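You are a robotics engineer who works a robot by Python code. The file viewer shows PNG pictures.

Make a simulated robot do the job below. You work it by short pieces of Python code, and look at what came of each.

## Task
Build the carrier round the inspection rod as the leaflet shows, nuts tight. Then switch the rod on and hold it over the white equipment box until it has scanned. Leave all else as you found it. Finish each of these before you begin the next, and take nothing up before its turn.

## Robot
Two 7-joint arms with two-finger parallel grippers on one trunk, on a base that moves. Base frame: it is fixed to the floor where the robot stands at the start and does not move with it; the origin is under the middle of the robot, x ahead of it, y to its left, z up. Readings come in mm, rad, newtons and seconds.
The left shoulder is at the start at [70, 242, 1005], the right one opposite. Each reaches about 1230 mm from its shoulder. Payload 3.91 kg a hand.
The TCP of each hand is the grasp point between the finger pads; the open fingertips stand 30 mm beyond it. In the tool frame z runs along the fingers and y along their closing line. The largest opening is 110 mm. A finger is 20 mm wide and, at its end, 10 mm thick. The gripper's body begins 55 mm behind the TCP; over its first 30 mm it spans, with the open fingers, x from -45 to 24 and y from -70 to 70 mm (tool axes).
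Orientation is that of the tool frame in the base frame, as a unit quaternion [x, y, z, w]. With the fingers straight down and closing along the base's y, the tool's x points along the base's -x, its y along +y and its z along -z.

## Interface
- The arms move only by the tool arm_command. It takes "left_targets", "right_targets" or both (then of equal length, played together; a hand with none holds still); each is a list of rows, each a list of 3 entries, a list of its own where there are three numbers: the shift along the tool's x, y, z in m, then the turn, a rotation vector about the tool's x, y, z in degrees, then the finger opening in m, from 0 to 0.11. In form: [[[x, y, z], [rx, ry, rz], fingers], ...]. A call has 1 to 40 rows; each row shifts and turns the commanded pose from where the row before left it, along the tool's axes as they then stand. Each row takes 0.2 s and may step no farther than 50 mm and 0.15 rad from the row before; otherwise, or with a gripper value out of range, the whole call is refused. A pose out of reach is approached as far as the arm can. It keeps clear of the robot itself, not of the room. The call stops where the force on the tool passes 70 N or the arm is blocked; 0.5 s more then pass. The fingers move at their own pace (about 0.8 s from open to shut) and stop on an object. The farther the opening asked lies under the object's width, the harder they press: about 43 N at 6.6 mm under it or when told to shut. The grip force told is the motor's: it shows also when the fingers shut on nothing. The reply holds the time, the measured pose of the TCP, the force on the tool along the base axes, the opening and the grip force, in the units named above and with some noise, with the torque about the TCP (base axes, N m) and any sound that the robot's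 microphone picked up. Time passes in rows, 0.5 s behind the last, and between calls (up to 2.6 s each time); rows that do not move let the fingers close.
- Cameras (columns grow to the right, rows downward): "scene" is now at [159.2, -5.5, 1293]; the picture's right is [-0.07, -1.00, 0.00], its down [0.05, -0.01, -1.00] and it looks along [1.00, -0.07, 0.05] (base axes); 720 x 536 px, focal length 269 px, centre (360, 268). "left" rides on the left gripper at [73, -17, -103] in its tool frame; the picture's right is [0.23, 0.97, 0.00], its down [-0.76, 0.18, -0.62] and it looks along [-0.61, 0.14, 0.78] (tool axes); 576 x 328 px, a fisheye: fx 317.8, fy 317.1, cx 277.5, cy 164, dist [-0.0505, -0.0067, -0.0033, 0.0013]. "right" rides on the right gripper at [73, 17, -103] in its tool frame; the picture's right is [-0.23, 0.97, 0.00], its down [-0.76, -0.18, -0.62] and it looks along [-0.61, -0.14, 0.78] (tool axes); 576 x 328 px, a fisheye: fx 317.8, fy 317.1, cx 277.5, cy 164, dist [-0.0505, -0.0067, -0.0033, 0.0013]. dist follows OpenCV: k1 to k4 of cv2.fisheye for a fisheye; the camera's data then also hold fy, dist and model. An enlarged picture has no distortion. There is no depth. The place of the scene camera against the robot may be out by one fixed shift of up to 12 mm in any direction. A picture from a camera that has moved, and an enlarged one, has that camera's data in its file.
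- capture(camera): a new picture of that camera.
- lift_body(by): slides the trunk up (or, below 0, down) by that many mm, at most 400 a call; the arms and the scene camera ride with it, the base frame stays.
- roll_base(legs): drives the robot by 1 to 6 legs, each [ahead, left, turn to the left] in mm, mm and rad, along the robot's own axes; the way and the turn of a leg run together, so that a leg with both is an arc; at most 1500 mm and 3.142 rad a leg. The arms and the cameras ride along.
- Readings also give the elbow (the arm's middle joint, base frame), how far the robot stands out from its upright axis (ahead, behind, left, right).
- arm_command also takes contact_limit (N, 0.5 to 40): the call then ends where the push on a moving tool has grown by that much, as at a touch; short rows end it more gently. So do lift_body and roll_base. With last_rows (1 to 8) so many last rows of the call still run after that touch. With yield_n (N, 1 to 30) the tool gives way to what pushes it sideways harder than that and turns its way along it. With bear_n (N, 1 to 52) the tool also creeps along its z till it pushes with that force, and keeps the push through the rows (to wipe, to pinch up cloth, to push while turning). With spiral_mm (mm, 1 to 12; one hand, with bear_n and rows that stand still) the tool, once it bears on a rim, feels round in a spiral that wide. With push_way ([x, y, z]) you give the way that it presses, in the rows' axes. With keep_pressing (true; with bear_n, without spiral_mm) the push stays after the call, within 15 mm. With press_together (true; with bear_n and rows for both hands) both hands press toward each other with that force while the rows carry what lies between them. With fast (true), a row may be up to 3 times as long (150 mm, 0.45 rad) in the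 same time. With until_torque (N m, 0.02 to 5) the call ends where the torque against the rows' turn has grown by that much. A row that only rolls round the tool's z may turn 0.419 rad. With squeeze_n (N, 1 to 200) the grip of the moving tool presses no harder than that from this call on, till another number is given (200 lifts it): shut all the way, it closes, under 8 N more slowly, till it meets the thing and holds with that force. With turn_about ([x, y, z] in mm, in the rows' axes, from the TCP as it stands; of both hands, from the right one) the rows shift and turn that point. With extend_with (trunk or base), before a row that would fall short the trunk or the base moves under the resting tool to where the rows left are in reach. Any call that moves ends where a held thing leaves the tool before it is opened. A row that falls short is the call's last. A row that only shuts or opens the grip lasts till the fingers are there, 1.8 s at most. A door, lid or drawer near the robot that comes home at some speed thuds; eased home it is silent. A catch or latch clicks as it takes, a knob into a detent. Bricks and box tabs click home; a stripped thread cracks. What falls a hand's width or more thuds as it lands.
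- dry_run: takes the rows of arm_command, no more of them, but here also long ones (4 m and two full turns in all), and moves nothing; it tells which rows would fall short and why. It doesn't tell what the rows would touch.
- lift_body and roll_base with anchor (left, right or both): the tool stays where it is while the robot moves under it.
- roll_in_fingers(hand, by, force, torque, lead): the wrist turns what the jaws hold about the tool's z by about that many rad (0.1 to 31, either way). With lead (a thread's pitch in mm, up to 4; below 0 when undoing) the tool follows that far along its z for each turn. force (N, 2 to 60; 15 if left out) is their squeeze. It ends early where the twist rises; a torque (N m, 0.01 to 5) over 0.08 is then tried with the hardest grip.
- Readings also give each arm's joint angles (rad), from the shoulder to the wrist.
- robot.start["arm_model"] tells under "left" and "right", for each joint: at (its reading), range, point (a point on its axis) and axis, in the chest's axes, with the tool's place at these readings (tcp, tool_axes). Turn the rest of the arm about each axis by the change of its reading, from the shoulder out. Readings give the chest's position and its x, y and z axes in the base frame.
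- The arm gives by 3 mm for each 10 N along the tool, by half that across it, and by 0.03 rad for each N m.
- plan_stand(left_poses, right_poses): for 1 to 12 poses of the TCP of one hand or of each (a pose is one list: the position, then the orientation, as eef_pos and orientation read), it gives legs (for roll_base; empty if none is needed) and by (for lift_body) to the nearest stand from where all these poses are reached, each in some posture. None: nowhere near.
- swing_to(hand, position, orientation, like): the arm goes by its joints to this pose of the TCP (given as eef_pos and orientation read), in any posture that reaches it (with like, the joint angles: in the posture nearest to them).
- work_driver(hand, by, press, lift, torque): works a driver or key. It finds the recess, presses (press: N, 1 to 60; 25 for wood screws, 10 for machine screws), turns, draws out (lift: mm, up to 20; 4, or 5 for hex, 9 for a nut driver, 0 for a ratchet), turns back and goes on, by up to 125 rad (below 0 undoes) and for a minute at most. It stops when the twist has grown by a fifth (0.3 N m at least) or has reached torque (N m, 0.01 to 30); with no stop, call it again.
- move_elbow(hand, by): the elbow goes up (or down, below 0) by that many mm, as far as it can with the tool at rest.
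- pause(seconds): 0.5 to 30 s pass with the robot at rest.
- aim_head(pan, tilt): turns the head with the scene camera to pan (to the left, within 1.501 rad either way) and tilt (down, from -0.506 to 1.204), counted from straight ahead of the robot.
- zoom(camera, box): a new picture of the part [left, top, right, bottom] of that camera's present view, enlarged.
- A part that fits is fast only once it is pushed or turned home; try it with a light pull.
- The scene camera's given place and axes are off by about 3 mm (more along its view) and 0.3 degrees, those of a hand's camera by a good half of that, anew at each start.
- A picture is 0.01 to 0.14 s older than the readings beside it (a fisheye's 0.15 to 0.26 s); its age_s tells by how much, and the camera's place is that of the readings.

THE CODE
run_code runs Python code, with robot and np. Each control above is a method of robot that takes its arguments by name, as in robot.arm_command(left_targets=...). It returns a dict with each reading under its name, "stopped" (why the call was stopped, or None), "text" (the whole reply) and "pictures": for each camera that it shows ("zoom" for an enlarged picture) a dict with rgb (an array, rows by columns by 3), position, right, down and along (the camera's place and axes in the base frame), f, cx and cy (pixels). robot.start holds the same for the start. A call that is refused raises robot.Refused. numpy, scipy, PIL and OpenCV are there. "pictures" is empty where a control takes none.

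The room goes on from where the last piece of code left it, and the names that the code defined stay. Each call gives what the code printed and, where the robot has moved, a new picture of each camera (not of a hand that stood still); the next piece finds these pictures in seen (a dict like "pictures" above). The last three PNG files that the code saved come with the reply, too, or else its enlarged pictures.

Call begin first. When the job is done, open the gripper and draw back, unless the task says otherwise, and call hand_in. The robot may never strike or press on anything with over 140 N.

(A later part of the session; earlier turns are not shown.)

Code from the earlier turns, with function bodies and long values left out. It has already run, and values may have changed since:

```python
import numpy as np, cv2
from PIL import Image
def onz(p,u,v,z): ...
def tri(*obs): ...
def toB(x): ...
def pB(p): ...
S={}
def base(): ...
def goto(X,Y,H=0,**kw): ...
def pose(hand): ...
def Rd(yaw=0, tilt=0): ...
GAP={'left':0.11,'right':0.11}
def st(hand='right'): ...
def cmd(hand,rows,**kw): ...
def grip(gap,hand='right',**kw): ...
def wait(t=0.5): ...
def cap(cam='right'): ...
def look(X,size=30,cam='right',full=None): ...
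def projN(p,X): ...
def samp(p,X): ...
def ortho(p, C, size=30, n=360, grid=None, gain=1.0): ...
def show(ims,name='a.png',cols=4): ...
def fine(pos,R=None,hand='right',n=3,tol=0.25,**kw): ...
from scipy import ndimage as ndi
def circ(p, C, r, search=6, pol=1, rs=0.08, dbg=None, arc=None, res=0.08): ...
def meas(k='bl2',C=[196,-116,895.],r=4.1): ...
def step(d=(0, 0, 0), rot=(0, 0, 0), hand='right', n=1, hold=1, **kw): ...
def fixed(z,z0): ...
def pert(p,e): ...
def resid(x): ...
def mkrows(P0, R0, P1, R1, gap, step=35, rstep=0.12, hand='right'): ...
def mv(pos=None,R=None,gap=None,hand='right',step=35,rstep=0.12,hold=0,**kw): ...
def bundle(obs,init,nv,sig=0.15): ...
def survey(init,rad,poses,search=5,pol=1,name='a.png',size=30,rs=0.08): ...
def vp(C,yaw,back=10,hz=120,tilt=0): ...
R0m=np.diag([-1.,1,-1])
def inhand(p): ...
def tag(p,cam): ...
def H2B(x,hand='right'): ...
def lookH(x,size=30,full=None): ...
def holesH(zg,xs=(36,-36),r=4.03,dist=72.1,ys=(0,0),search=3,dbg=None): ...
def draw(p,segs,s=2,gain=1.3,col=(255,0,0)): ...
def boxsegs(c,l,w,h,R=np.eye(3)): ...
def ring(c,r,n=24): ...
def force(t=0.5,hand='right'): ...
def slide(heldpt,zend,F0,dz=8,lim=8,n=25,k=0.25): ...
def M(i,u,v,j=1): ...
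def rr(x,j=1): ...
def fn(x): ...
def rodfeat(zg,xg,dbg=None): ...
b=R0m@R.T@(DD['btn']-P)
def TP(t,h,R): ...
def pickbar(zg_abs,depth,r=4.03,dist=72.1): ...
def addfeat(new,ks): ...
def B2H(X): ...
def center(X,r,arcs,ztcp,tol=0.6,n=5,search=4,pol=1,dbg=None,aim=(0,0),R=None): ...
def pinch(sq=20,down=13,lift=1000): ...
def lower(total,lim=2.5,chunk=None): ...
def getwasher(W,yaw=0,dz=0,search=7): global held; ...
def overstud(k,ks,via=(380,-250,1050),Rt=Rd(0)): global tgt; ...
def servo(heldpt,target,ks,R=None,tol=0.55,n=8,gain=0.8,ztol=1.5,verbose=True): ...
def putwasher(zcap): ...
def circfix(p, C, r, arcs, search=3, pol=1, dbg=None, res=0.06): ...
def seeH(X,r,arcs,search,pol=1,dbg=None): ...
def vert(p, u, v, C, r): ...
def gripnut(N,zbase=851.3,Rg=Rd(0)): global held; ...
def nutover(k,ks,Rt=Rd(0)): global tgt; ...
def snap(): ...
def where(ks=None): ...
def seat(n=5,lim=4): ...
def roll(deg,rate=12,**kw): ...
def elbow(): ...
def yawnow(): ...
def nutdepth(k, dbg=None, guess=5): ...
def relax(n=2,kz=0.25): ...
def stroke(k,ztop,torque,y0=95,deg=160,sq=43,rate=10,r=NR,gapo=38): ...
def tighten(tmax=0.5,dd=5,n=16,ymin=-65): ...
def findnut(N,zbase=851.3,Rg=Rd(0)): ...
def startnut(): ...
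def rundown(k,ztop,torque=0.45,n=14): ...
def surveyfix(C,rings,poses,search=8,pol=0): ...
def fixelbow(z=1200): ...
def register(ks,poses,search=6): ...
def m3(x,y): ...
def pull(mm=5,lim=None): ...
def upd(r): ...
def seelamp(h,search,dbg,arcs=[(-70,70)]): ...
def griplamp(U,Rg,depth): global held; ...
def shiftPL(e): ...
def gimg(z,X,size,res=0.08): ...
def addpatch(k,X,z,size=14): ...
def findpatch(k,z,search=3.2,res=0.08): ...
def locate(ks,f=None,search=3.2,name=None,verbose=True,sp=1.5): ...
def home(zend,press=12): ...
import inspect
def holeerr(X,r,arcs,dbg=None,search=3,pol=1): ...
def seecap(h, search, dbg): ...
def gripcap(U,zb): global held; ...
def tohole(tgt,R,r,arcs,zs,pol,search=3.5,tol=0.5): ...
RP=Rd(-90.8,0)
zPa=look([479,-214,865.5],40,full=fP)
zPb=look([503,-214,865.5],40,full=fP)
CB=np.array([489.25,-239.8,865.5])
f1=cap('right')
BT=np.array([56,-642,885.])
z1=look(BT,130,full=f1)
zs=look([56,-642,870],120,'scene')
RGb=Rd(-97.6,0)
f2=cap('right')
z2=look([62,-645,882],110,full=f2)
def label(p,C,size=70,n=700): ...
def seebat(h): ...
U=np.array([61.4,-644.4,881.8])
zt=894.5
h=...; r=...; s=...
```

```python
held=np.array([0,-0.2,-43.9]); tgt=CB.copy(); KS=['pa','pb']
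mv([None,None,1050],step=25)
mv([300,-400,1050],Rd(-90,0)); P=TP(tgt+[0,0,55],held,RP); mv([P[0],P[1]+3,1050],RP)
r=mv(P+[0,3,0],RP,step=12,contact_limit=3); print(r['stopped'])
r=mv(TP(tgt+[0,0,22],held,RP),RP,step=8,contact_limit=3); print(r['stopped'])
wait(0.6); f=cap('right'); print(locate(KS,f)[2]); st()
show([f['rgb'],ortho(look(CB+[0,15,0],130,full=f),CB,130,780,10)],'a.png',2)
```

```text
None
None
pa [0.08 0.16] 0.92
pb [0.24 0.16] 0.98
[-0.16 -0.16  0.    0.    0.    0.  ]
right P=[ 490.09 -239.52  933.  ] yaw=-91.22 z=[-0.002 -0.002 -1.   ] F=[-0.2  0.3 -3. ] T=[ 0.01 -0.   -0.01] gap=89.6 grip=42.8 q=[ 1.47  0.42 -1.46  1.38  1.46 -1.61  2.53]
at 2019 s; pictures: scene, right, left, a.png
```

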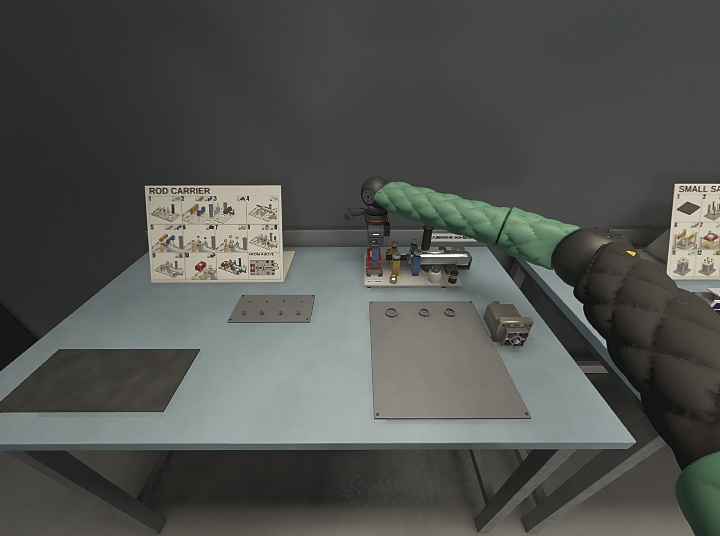

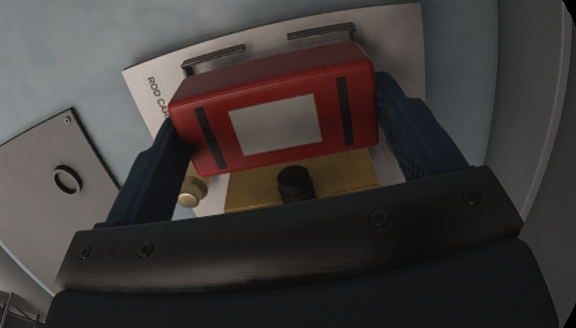

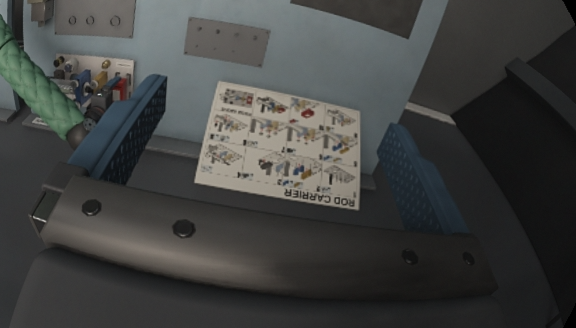

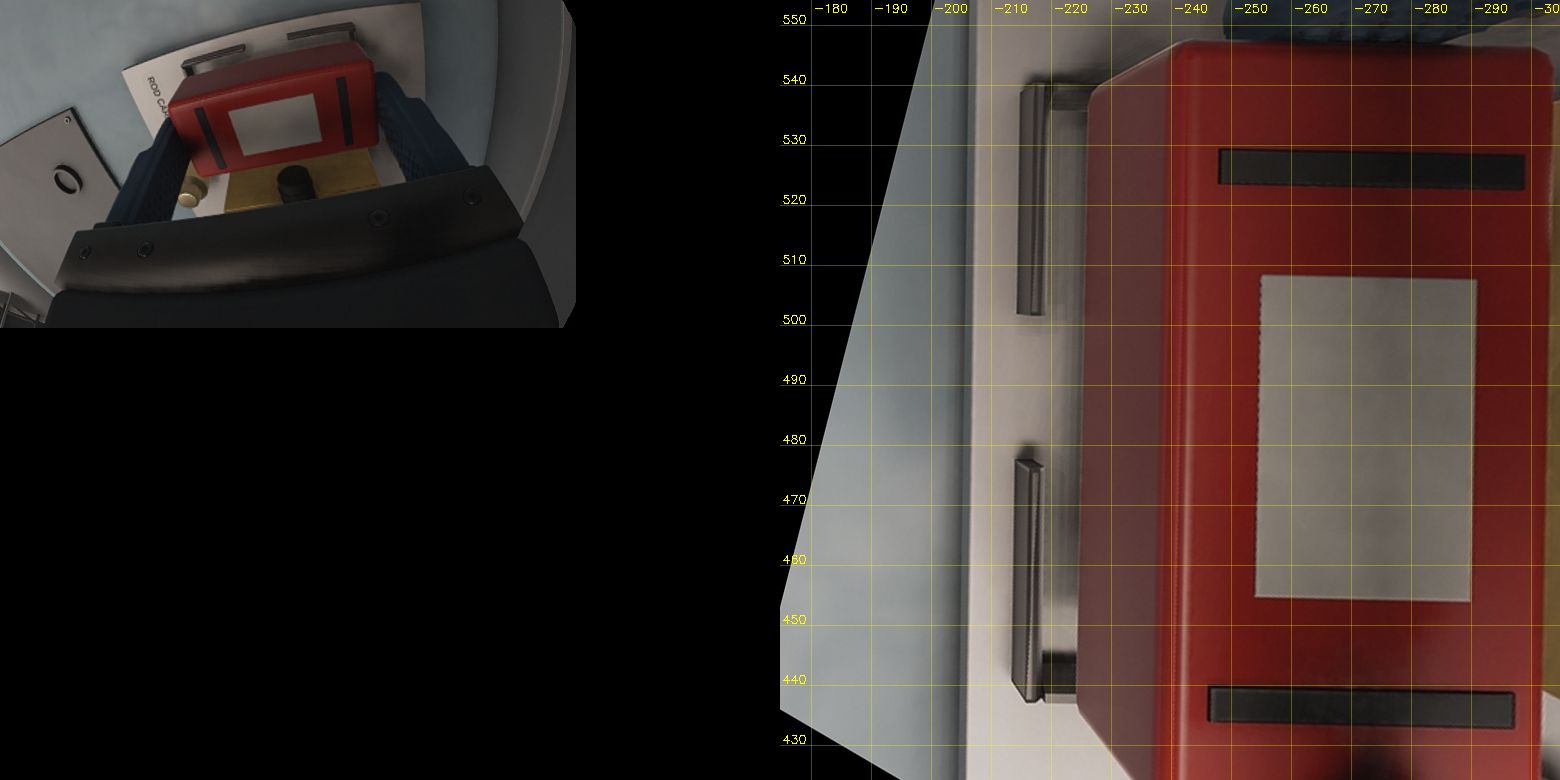

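```python
ok=servo(held,tgt+[0,0,16],KS,RP,tol=0.6,n=7); print(ok)
x,F0=where(); 
if np.hypot(*x[:2])<1.2:
    lower(13.5,2.5)
    print(H2B(held))
    if H2B(held)[2]<872:
        ok=home(865.5,15); print(ok)
st()
```

```text
err [-0.38 -0.13 -7.7 ] rot [ 0.16 -0.09  0.34] e [-0.12 -0.16  0.  ] n 2
err [-0.58 -0.09  0.5 ] rot [ 0.08 -0.08  0.34] e [ 1.28 -1.52  0.  ] n 2
True
  nut-stud [ 0.64  0.11 15.5 ] F [ 0.1  0.1 -1.7] n 2
  low [ 487.7  -239.65  872.4 ] True [-0.5 -0.6 -1.7]
[ 487.703 -239.646  872.401]
right P=[ 488.   -239.58  916.3 ] yaw=-91.22 z=[-0.002 -0.002 -1.   ] F=[-0.5 -0.6 -1.7] T=[-0.05  0.01  0.04] gap=89.6 grip=42.7 q=[ 1.45  0.42 -1.47  1.38  1.44 -1.6   2.53]
at 2023 s; pictures: scene, right, 3590_zoom.png, 3593_zoom.png, 3594_zoom.png
```

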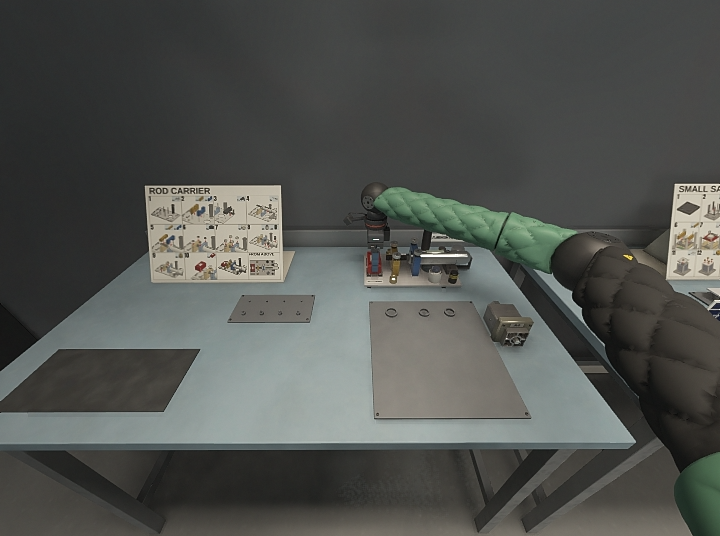

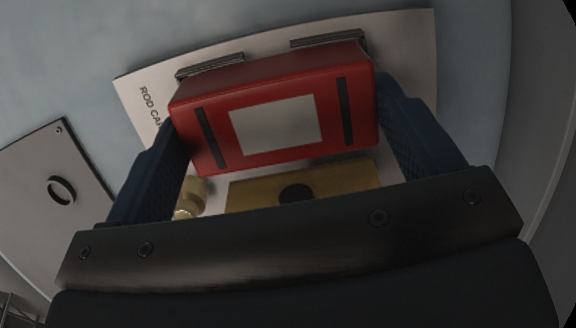

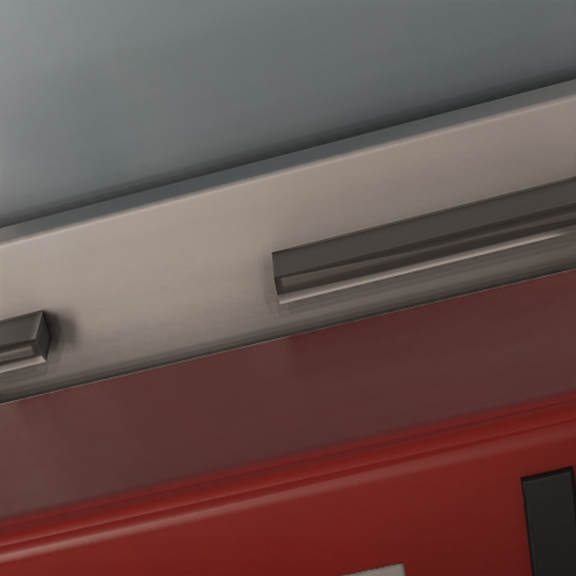

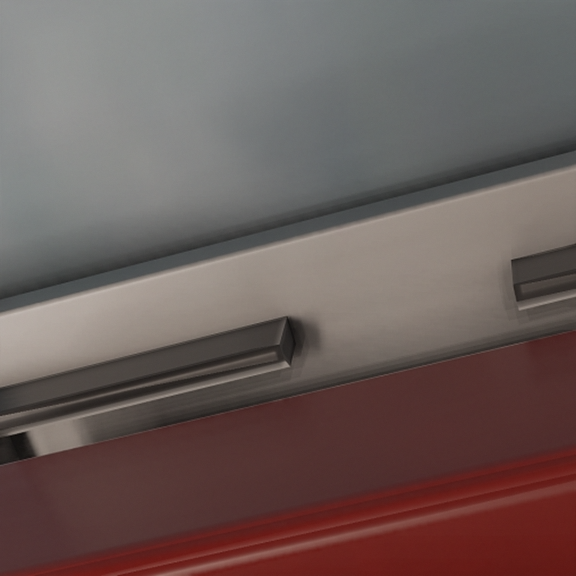

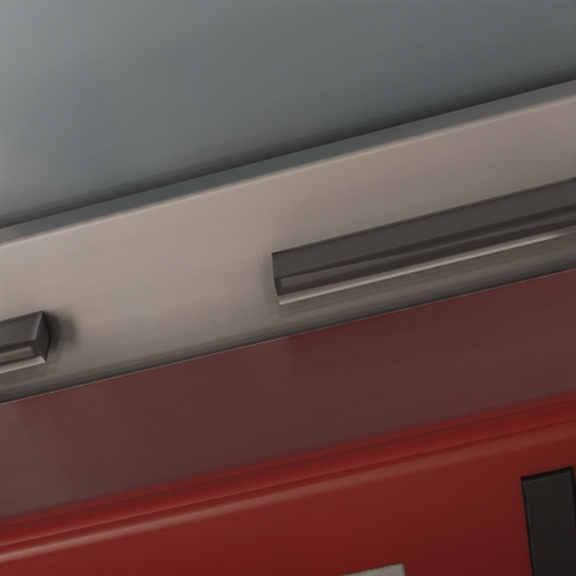

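```python
x,F=where()
ok=slide(held,865.5,F0,dz=4,lim=5,n=5); print(ok); x,F=where(); st()
f=cap('right'); show([ortho(look(CB+[0,15,0],130,full=f),CB+[0,0,7],130,780,10)])
```

```text
nut-stud [-0.6  -0.38  7.  ] F [-1.1 -1.6 -1.1] n 2
  z 872.5 [ 487.8 -239.3] F [-0.5 -2.5  1.4]
  z 869.1 [ 490.1 -240.5] F [ 3.1 -0.3  1.1]
  z 864.9 [ 487.5 -240.4] F [-0.1  0.5 -0.3]
  SOUND: heard: snap
  z 864.7 [ 488. -240.] F [-2.1 -0.8  0.9]
True
  nut-stud [-0.21 -1.37 -0.8 ] F [-1.8 -3.1 -0.9] n 2
right P=[ 488.16 -240.14  908.6 ] yaw=-91.22 z=[ 0.001  0.004 -1.   ] F=[-1.8 -3.1 -0.9] T=[-0.13 -0.1  -0.03] gap=89.6 grip=43.5 q=[ 1.44  0.42 -1.46  1.37  1.44 -1.59  2.53]
at 2031 s; pictures: scene, right, a.png
```

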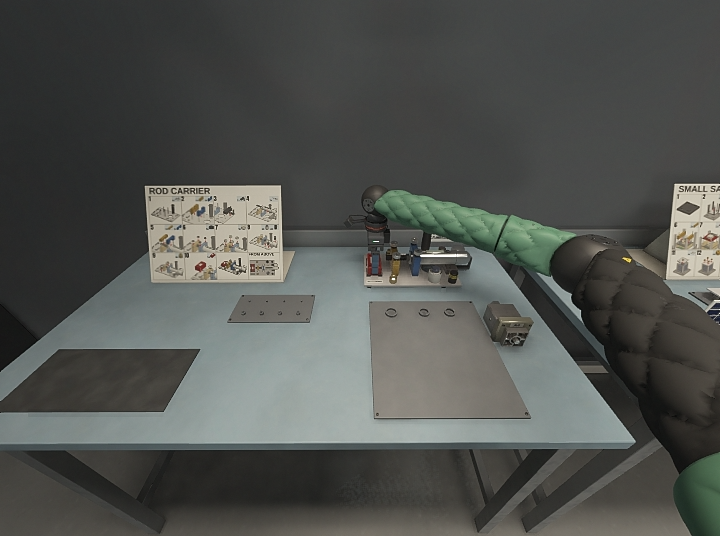

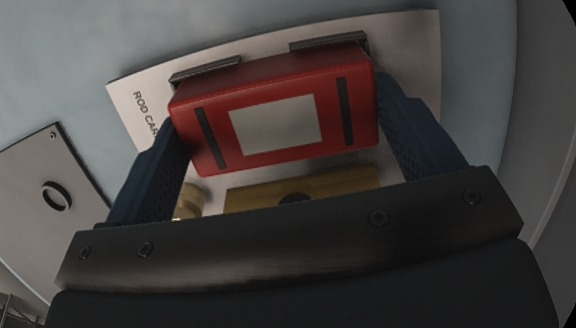

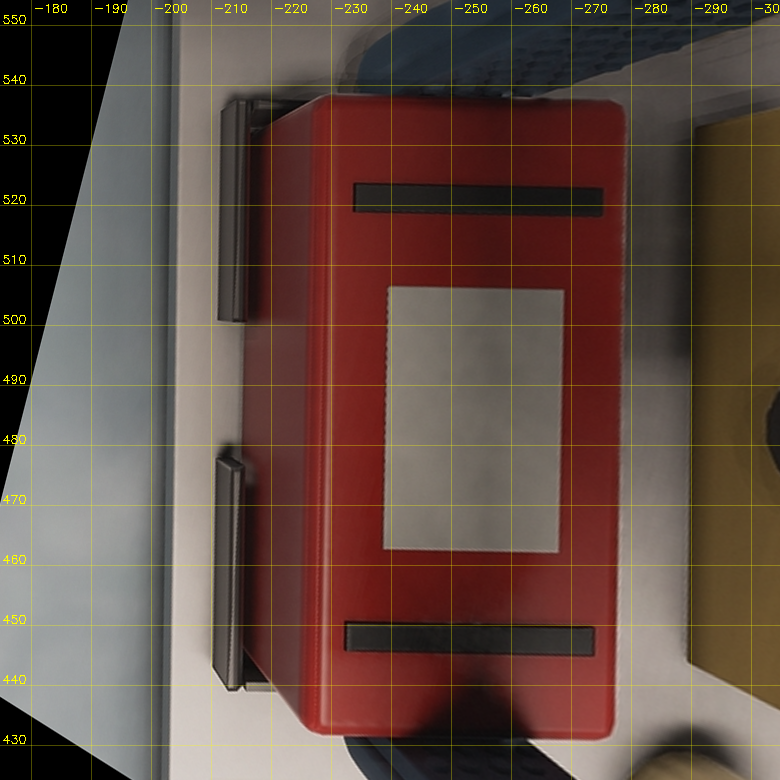

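```python
cmd('right',[[[0,0,0],[0,0,0],GAP['right']]]*8,bear_n=12); print('pressed',H2B(held),force())
step((0,0,3.6),hold=0)
for i in range(7):
    step((0,0,1),hold=0); F=force(); print(H2B(held).round(1),F.round(1))
    if F[2]<-5.5: break
step((0,0,-2)); grip(106)
r=mv([None,None,960],step=8,contact_limit=4); print(r['stopped'])
mv([None,None,1060],RP,step=25)
mv([520,-370,1110],Rd(0,-12),gap=108); wait(0.7); st(); fT=cap('right')
zT=look([487,-370,890],260,full=fT)
zs=look([487,-370,900],330,'scene')
show([ortho(fT,[487,-375,900],380,760,None,1.3)[150:620],zs['rgb']],'a.png',2)
```

```text
pressed [ 487.986 -239.959  864.7  ] [-3.877 -3.614 10.4  ]
[ 488.  -240.   864.7] [-1.5 -3.9 -0.6]
[ 488.  -240.   864.7] [ 3.9  0.2 -3.7]
[ 488.  -240.   864.7] [ 3.8  1.1 -3.5]
[ 487.9 -240.   864.7] [ 4.7  0.6 -8.7]
None
right P=[ 520.98 -367.91 1111.1 ] yaw=0.09 z=[-0.206  0.    -0.979] F=[0.8 0.6 0. ] T=[-0.01 -0.03  0.02] gap=106.5 grip=0.1 q=[ 1.71  0.48 -1.52  1.16  1.77 -1.87  0.71]
at 2047 s; pictures: scene, right, a.png
```

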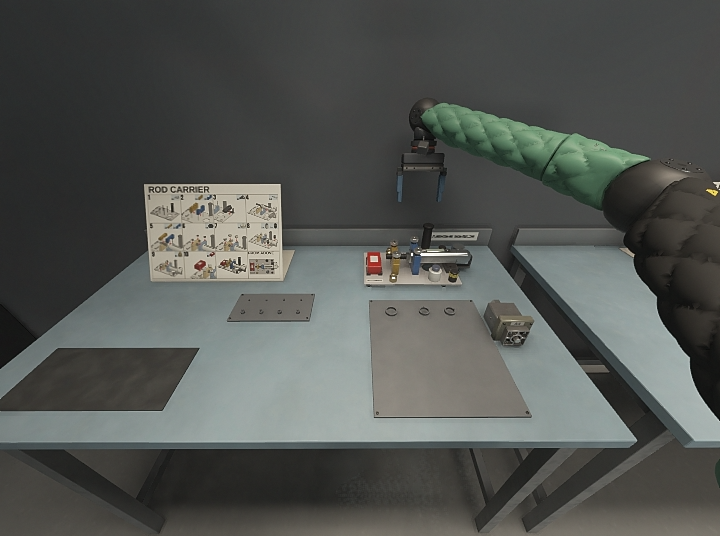

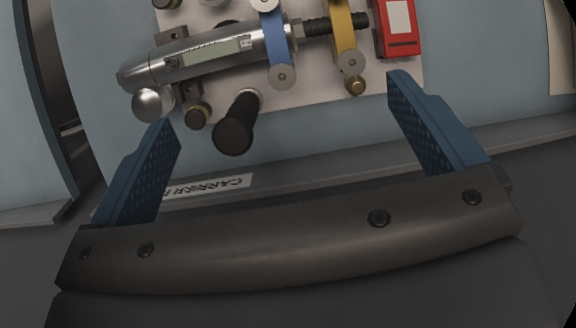

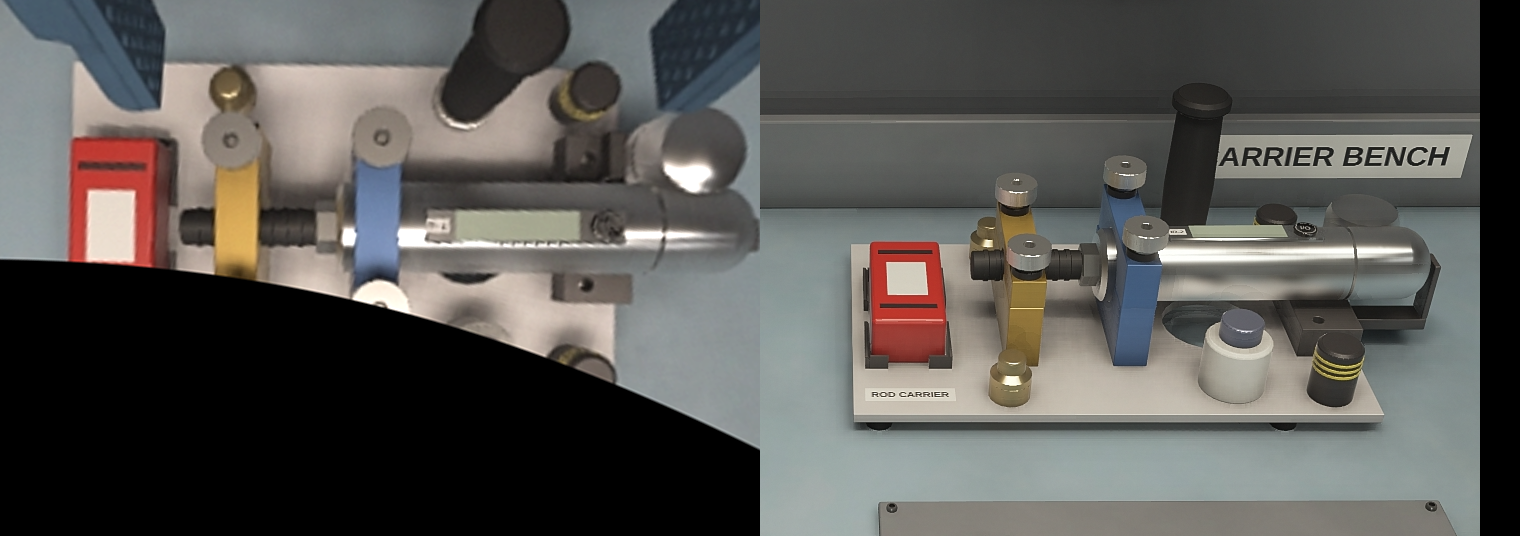

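```python
grip(0)
mv([449,-489,1030],Rd(0,0))
r=mv([449,-489,965],Rd(0,0),step=15,contact_limit=3); wait(0.6); st()
f=cap('right'); z=look([452,-489,887],70,full=f)
im=ortho(z,[452,-489,886.8],80,640,10,1.5)
show([f['rgb'],im],'a.png',2)
```

```text
right P=[ 450.32 -491.46  966.4 ] yaw=0.16 z=[-0.    -0.003 -1.   ] F=[ 0.5 -0.1  0.4] T=[ 0.02 -0.01  0.  ] gap=0.0 grip=30.9 q=[ 1.58  0.81 -1.57  1.56  1.57 -1.57  0.74]
at 2054 s; pictures: scene, right, a.png
```

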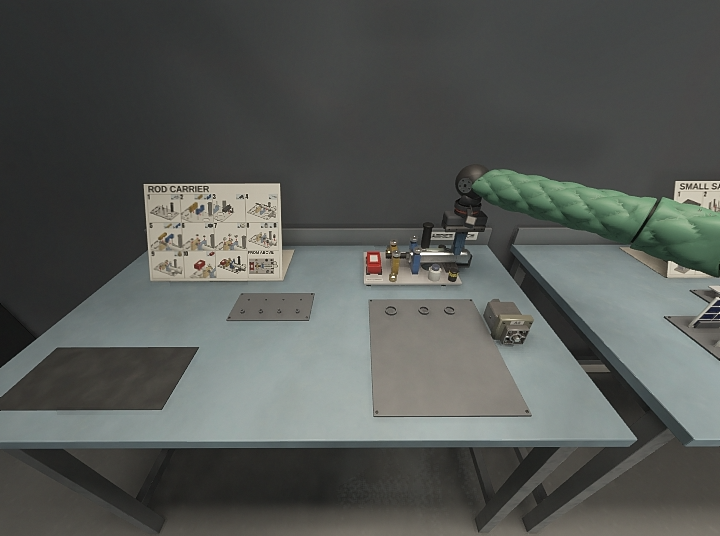

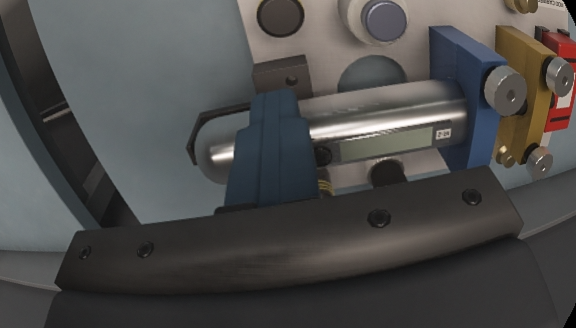

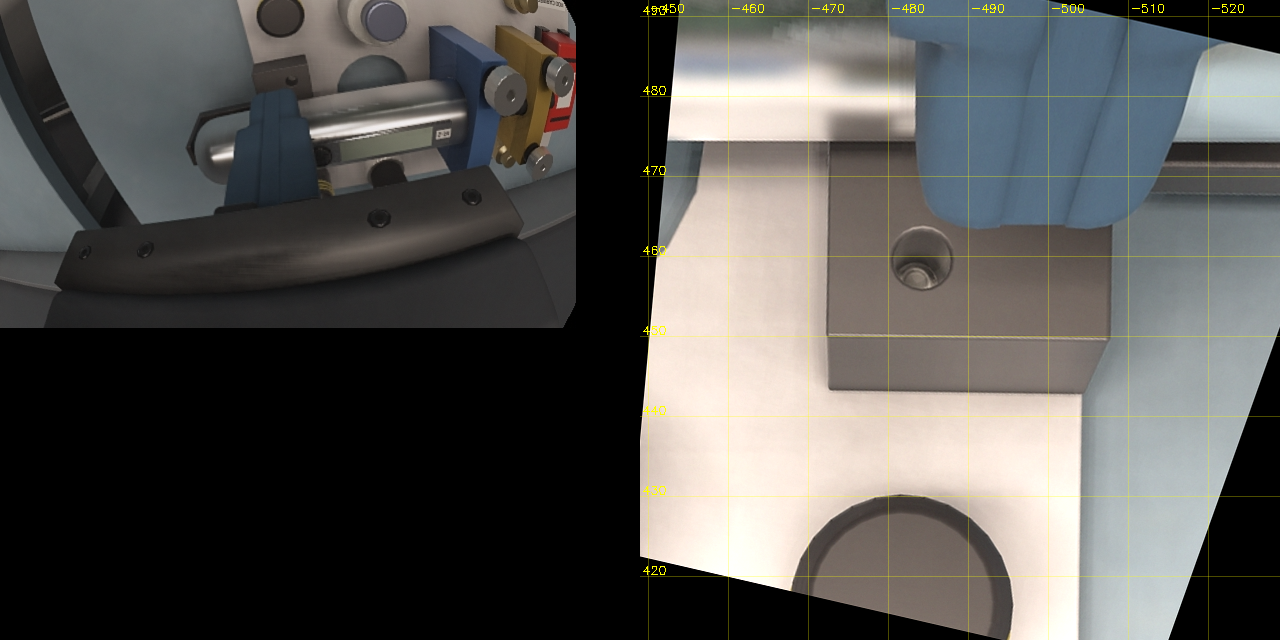

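```python
r=mv([452,-489,930],Rd(0,0),step=8,contact_limit=3); print(r['stopped'],pose('right')[0])
r=fine([452,-489,922]) if False else None
P=pose('right')[0]; r=step([452-P[0],-489-P[1],922-P[2]],n=3,contact_limit=3); print(r['stopped'],pose('right')[0])
held=np.array([0,0,-29.5]); r=lower(9,2.5); print(pose('right')[0])
if r['stopped']:
    r=cmd('right',[[[0,0,0],[0,0,0],GAP['right']]]*8,bear_n=11); print('pressed',H2B(held),force(),S['right_wrist_torque'])
step((0,0,8),n=2)
mv([None,None,1000],Rd(0,0),step=15)
f=cap('right'); show([f['rgb']])
```

```text
None [ 448.79 -486.39  927.3 ]
None [ 452.78  -489.643  925.1  ]
  low [ 453.22 -489.79  887.3 ] False [-0.3  0.8 -0.1]
[ 453.114 -489.94   916.8  ]
at 2061 s; pictures: scene, right, a.png
```

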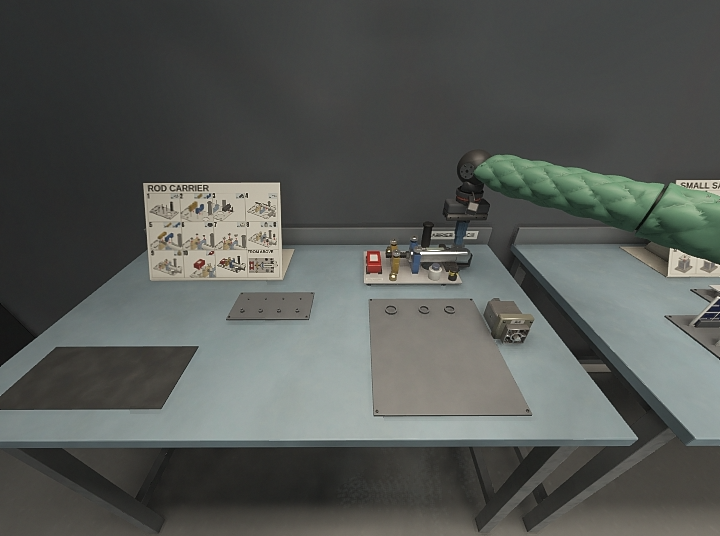

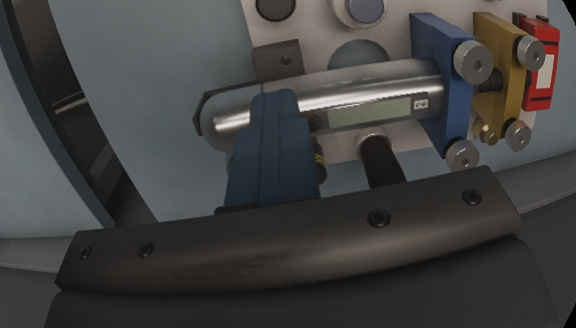

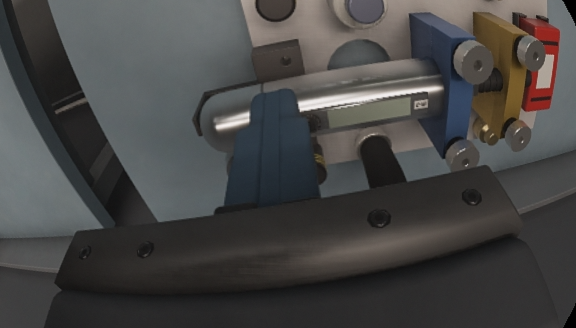

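```python
r=mv([451,-489,935],Rd(0,0),step=10,contact_limit=3); print(r['stopped'],pose('right')[0])
P=pose('right')[0]; r=step([452.3-P[0],-489-P[1],924-P[2]],n=3,contact_limit=3); print(r['stopped'],pose('right')[0])
r=lower(15,2.5); print(pose('right')[0])
if r['stopped'] and pose('right')[0][2]<920:
    r=cmd('right',[[[0,0,0],[0,0,0],GAP['right']]]*8,bear_n=11); print('pressed',H2B(held),force(),S['right_wrist_torque'])
step((0,0,8),n=2)
mv([None,None,1000],Rd(0,0),step=15)
f=cap('right'); show([f['rgb']])
```

```text
None [ 453.627 -488.421  935.   ]
None [ 449.931 -490.22   923.8  ]
  low [ 451.05 -489.32  884.9 ] True [0.1 0.1 0.3]
[ 451.016 -489.27   914.4  ]
pressed [ 450.806 -489.458  884.8  ] [-2.609 -1.989  9.5  ] [0.08, 0.01, -0.01]
at 2072 s; pictures: scene, a.png
```

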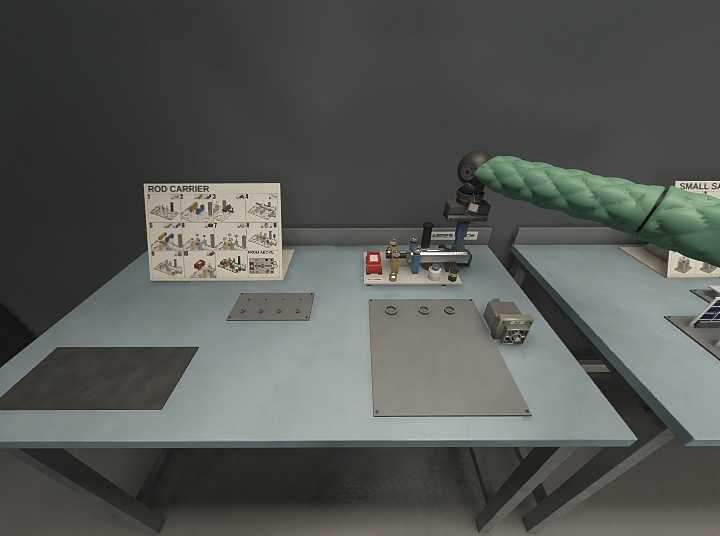

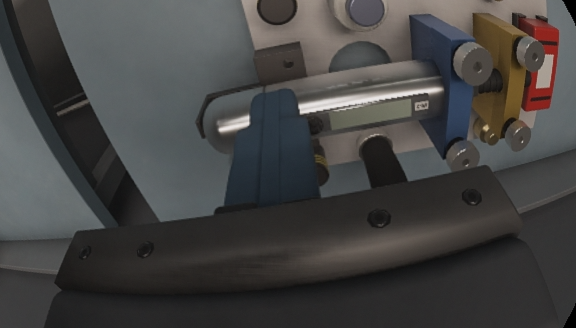

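```python
print(S['robot x, y, heading'], S['stands out'], S['trunk travel left (down, up)'], S['chest position'])
print(toB([1350,50,1500]), base())
print([ (j['range']) for j in robot.start['arm_model']['right']['joints']] if 'joints' in robot.start['arm_model']['right'] else robot.start['arm_model']['right'])
r=upd(robot.aim_head(pan=1.5,tilt=0.0)); s1=cap('scene')
s0=robot.start['pictures']['scene']
show([s0['rgb'],s1['rgb']],'a.png',2)
```

```text
[1550.8, -2248.5, -1.311] [925.0, 270.0, 674.0, 692.0] [-596.0, 344.0] [1552.2, -2256.0, 1153.9]
[-2687.261   216.337  1500.   ] [-415.915 -189.137   -0.004]
{'at': [2.46982, 0.50597, -1.80799, 1.24617, -0.88122, 2.0101, -2.33787], 'range': [[-1.15192, 2.96706], [-0.40143, 2.56563], [-2.56563, 2.56563], [0.03491, 2.51327], [-2.86234, 2.86234], [-2.00713, 2.00713], [-3.00197, 3.00197]], 'point': [[63.0, -156.9, 1.0], [63.0, -243.5, 0.9], [150.5, -322.3, 112.5], [372.4, -474.5, 381.4], [485.2, -397.7, 472.3], [696.7, -176.7, 619.7], [697.4, -176.7, 564.7]], 'axis': [[0.0, -1.0, -0.001], [0.7871, 0.0006, -0.6168], [0.5396, -0.4854, 0.688], [-0.6948, 0.2049, 0.6894], [0.6228, 0.6508, 0.4342], [-0.7196, 0.6944, -0.0086], [0.0131, 0.0011, -0.9999]], 'slides': [False, False, False, False, False, False, False], 'tcp': [699.1, -176.5, 429.7], 'tool_axes': [[-0.9999, 0.0005, -0.0131], [0.0005, 1.0, 0.0011], [0.0131, 0.0011, -0.9999]]}
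at 2074 s; pictures: scene, a.png
```

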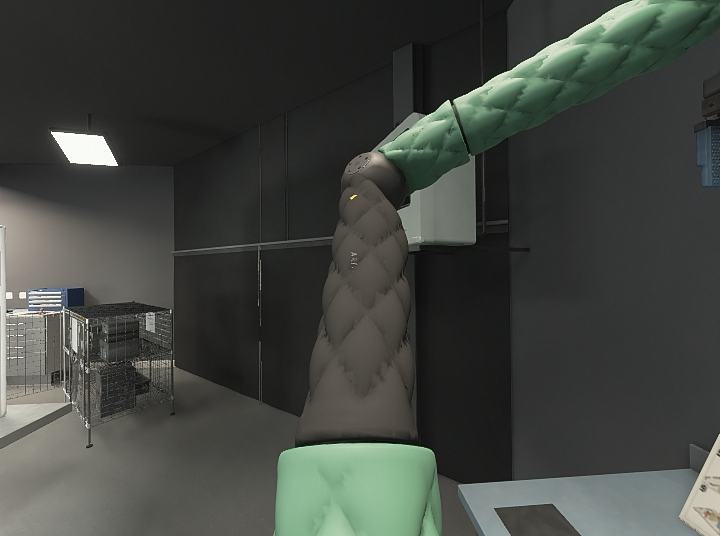

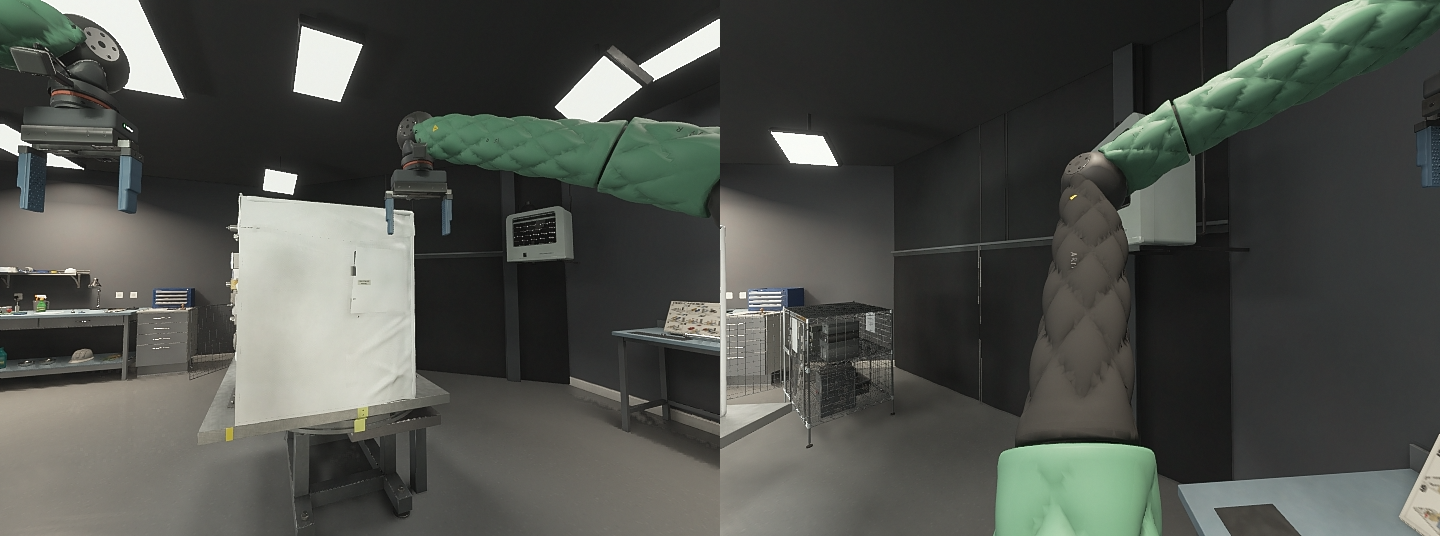

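```python
upd(robot.aim_head(pan=0,tilt=0.2))
mv([400,-480,1150],Rd(0,0),gap=50); mv([200,-450,1350],Rd(0,0)); st(); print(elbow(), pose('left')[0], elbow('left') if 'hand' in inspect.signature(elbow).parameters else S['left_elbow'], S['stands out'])
HOMEB=base().copy(); HOMEW=np.array(S['robot x, y, heading'])
r=upd(robot.roll_base(legs=[[-650,0,0]])); print(r['stopped'],S['robot x, y, heading'])
upd(robot.aim_head(pan=-1.5,tilt=0.2)); sR=cap('scene')
upd(robot.aim_head(pan=1.5,tilt=0.2)); sL=cap('scene')
show([sR['rgb'],sL['rgb']],'a.png',2)
```

```text
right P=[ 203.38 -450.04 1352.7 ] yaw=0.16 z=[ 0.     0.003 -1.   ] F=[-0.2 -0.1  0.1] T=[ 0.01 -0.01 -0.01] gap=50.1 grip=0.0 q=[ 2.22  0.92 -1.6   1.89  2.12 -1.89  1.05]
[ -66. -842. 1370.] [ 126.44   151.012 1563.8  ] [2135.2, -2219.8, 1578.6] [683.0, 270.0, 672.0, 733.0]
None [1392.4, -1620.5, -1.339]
at 2088 s; pictures: scene, right, left, a.png
```

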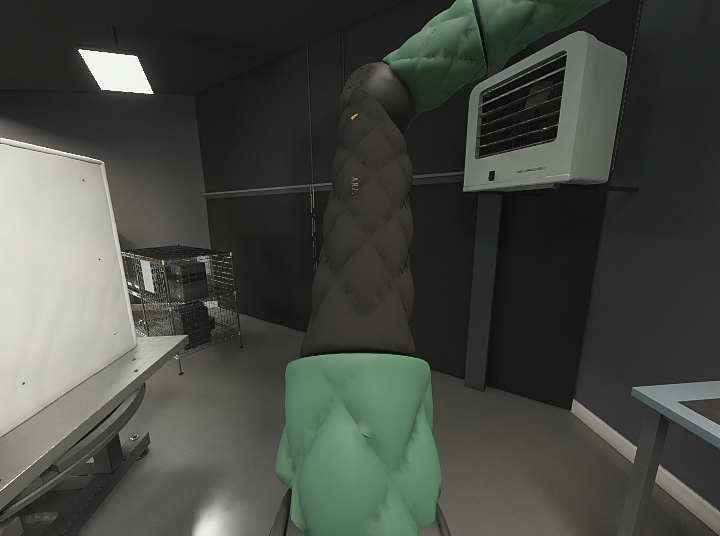

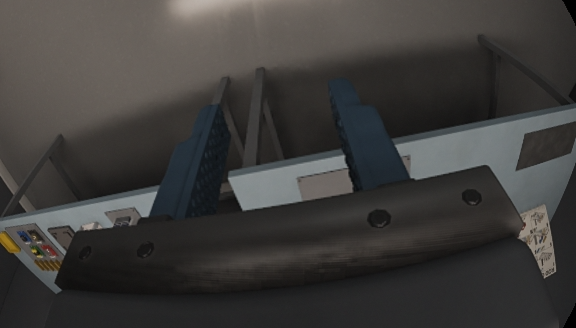

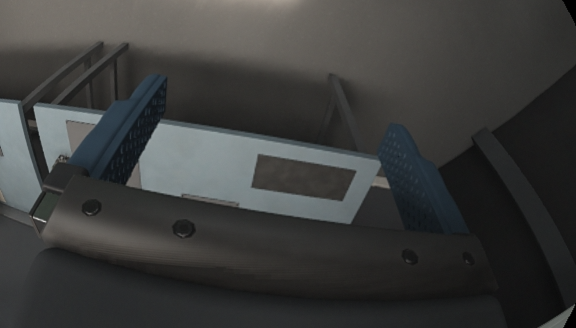

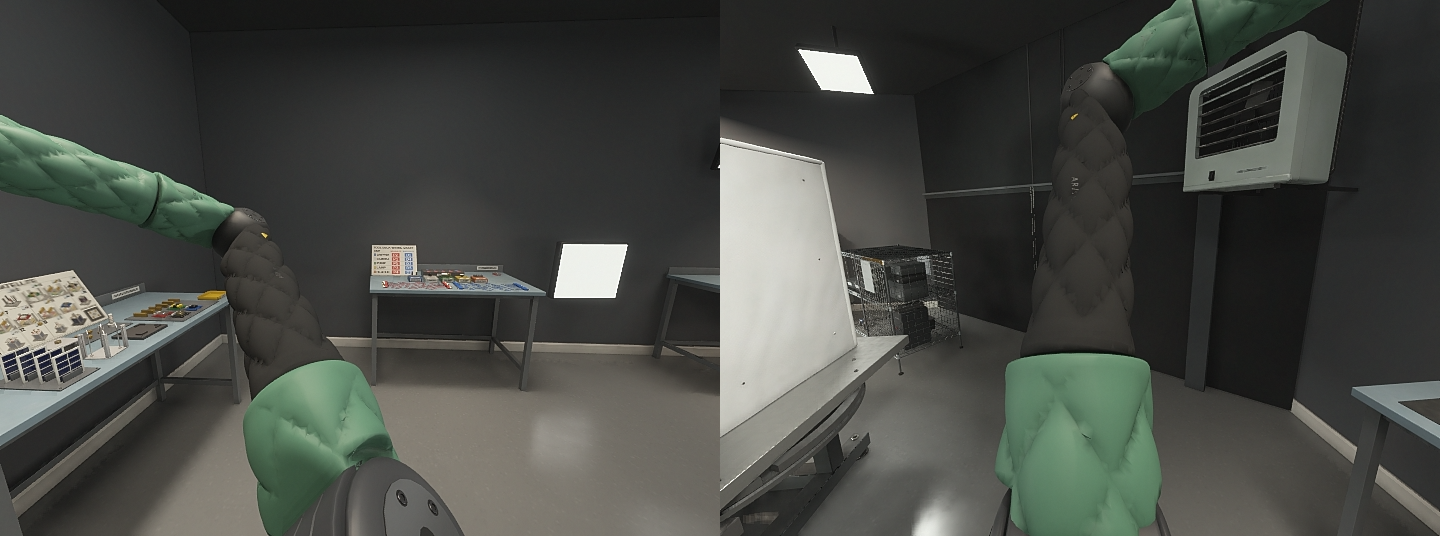

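```python
sL1=sL
r=upd(robot.roll_base(legs=[[0,-900,0]])); print(r['stopped'],S['robot x, y, heading'],base())
r=upd(robot.roll_base(legs=[[0,0,1.6]])); print(r['stopped'],S['robot x, y, heading'],base())
upd(robot.aim_head(pan=0.7,tilt=0.1)); sA=cap('scene')
print(sA['position'])
Image.fromarray(cv2.resize(sA['rgb'],None,fx=2,fy=2,interpolation=cv2.INTER_CUBIC)).save('a.png')
```

```text
None [510.4, -1838.6, -1.32] [-1082.917 -1086.666    -0.013]
None [511.2, -1836.7, 0.236] [-1084.543 -1085.399     1.543]
[-1145.465  -945.473  1422.8  ]
at 2099 s; pictures: scene, right, left, a.png
```

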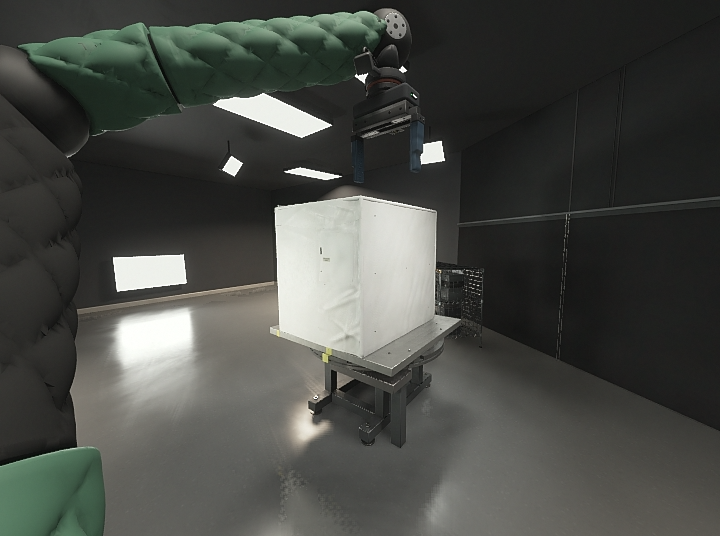

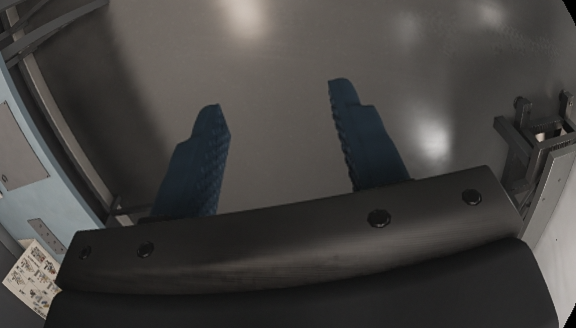

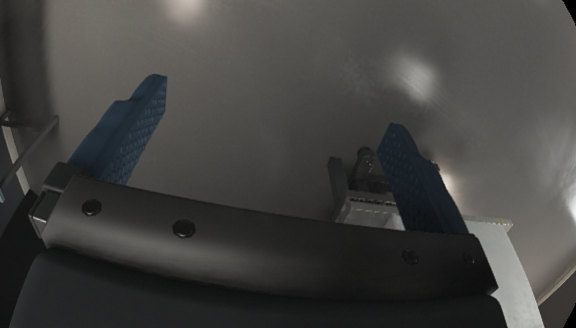

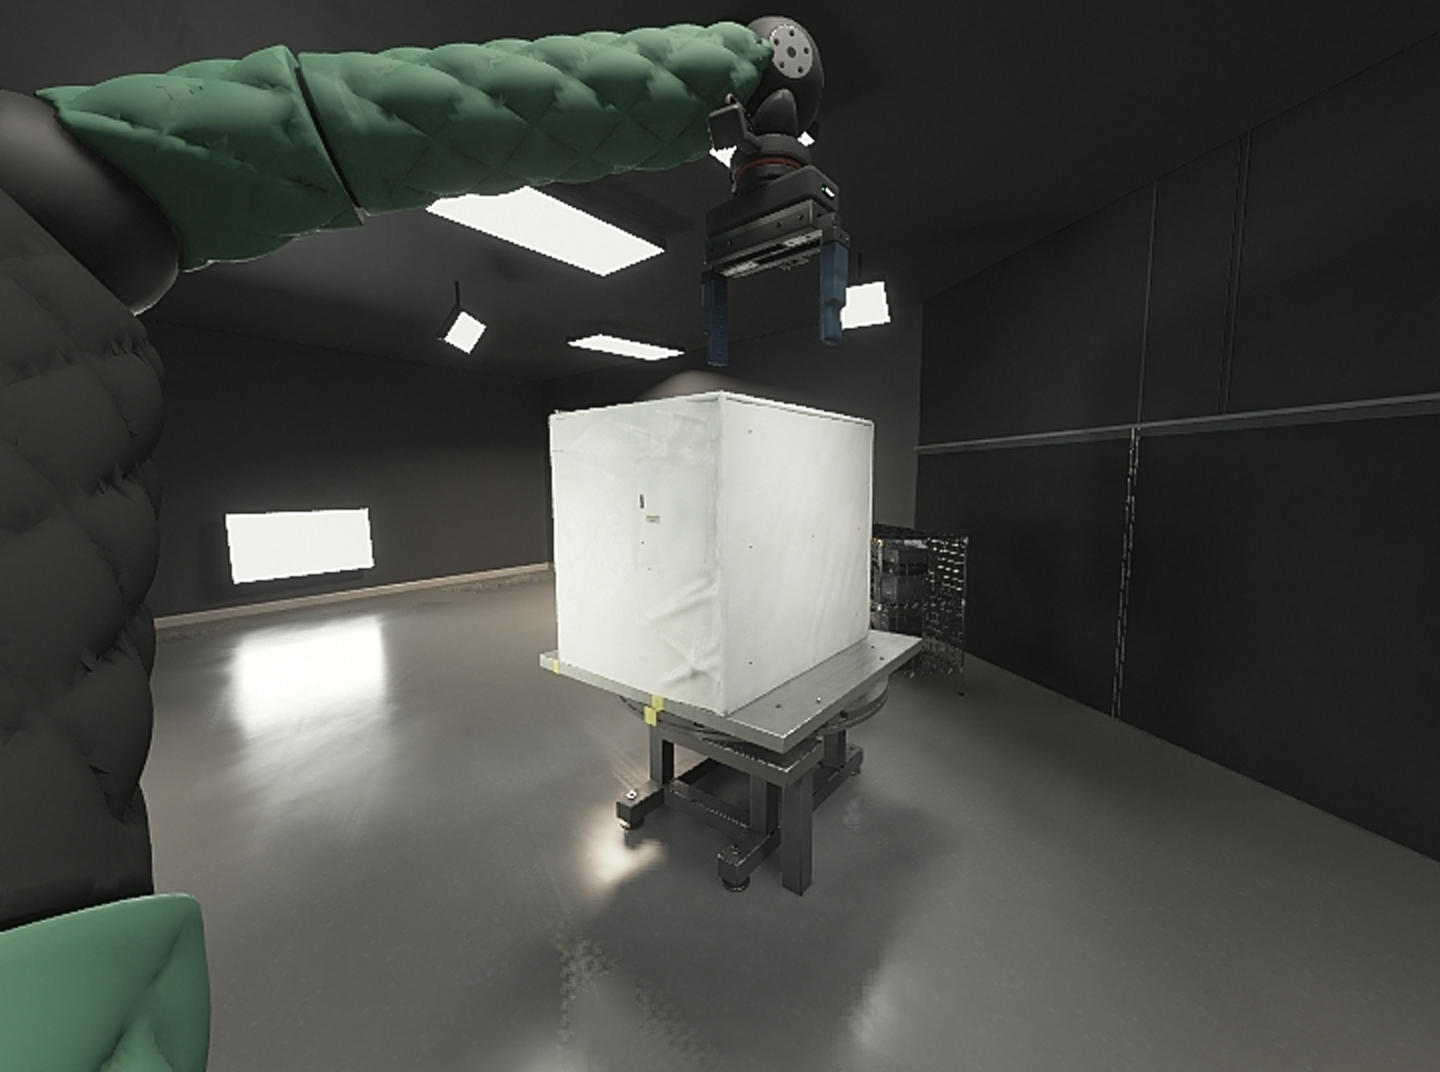

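```python
s0=tag(pB(robot.start['pictures']['scene']),'scene')
pts={'topNR':((s0,413,211),(sA,360.5,195.7)),'topNL':((s0,240,196),(sA,275,206.5)),'botNR':((s0,415,398),(sA,362,357)),'botNL':((s0,236,428),(sA,280,331)),
'topFR':((sL1,103,161),(sA,436,211)),'botFR':((sL1,136,347),(sA,434,318)),'tabNL':((s0,198,432),(sA,270,327)),'tabNR':((s0,449,393),(sA,391.5,369)),'tabFR':((sL1,188,336),(sA,461,319))}
for k,o in pts.items():
    X,res=tri(*o); print(k,X.round(0),res)
for n,(u,v) in {'wheelL':(314,412),'wheelR':(367,444),'leg':(399,447)}.items(): print(n,onz(sA,u,v,0).round(0))
z=look([-2550,350,1100],1700,'scene'); show([z['rgb']])
```

```text
topNR [-2175.   371.  1691.] [1.7 1.7]
topNL [-3070.   386.  1692.] [4.3 4.3]
botNR [-2171.   375.   665.] [3.41 3.41]
botNL [-3062.   384.   650.] [0.85 0.85]
topFR [-2178.  1537.  1690.] [0.67 0.67]
botFR [-2147.  1481.   667.] [3.77 3.77]
tabNL [-3209.   385.   657.] [0.49 0.49]
tabNR [-1948.   376.   657.] [1.61 1.61]
tabFR [-1933.  1619.   661.] [6.64 6.64]
wheelL [-2749.   467.     0.]
wheelR [-2190.   455.     0.]
leg [-1999.   568.     0.]
at 2099 s; pictures: a.png
```

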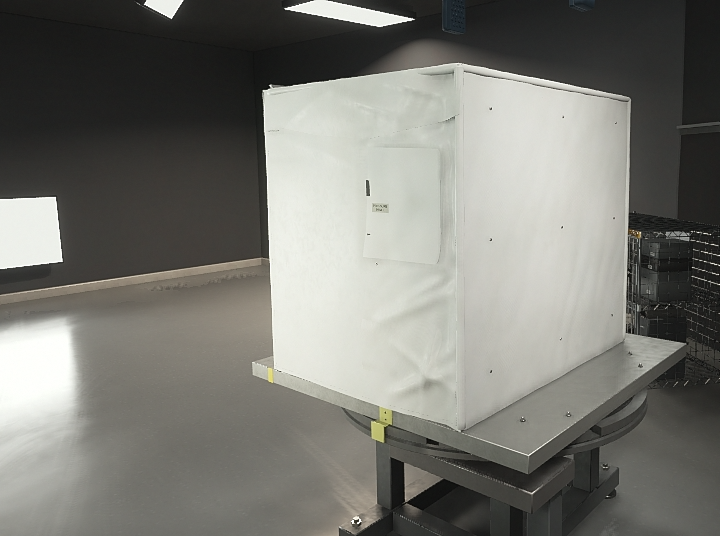

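```python
upd(robot.aim_head(pan=1.3,tilt=0.3)); sM=cap('scene')
goto(-2720,-550,np.pi/2)
r=upd(robot.lift_body(by=330)); print(r['stopped'],S['trunk travel left (down, up)'],S['chest position'])
upd(robot.aim_head(pan=0,tilt=0.3)); st(); print(pose('left')[0],elbow())
b=base()
r=mv([b[0]+120,b[1]+640,1950],Rd(90,10),step=30); print(r['stopped']); st(); print(elbow())
wait(0.6); f=cap('right'); s=cap('scene')
show([sM['rgb'],s['rgb'],f['rgb'],cap('left')['rgb']],'a.png',2)
```

```text
Traceback (most recent call last):
  File "code147", line 2, in <module>
    goto(-2720,-550,np.pi/2)
    ~~~~^^^^^^^^^^^^^^^^^^^^
  File "code8", line 16, in goto
    r=upd(robot.roll_base(legs=legs,**kw))
          ~~~~~~~~~~~~~~~^^^^^^^^^^^^^^^^
Refused: 1635.553760834053 is not a number from -1500 to 1500
at 2101 s; pictures: scene
```

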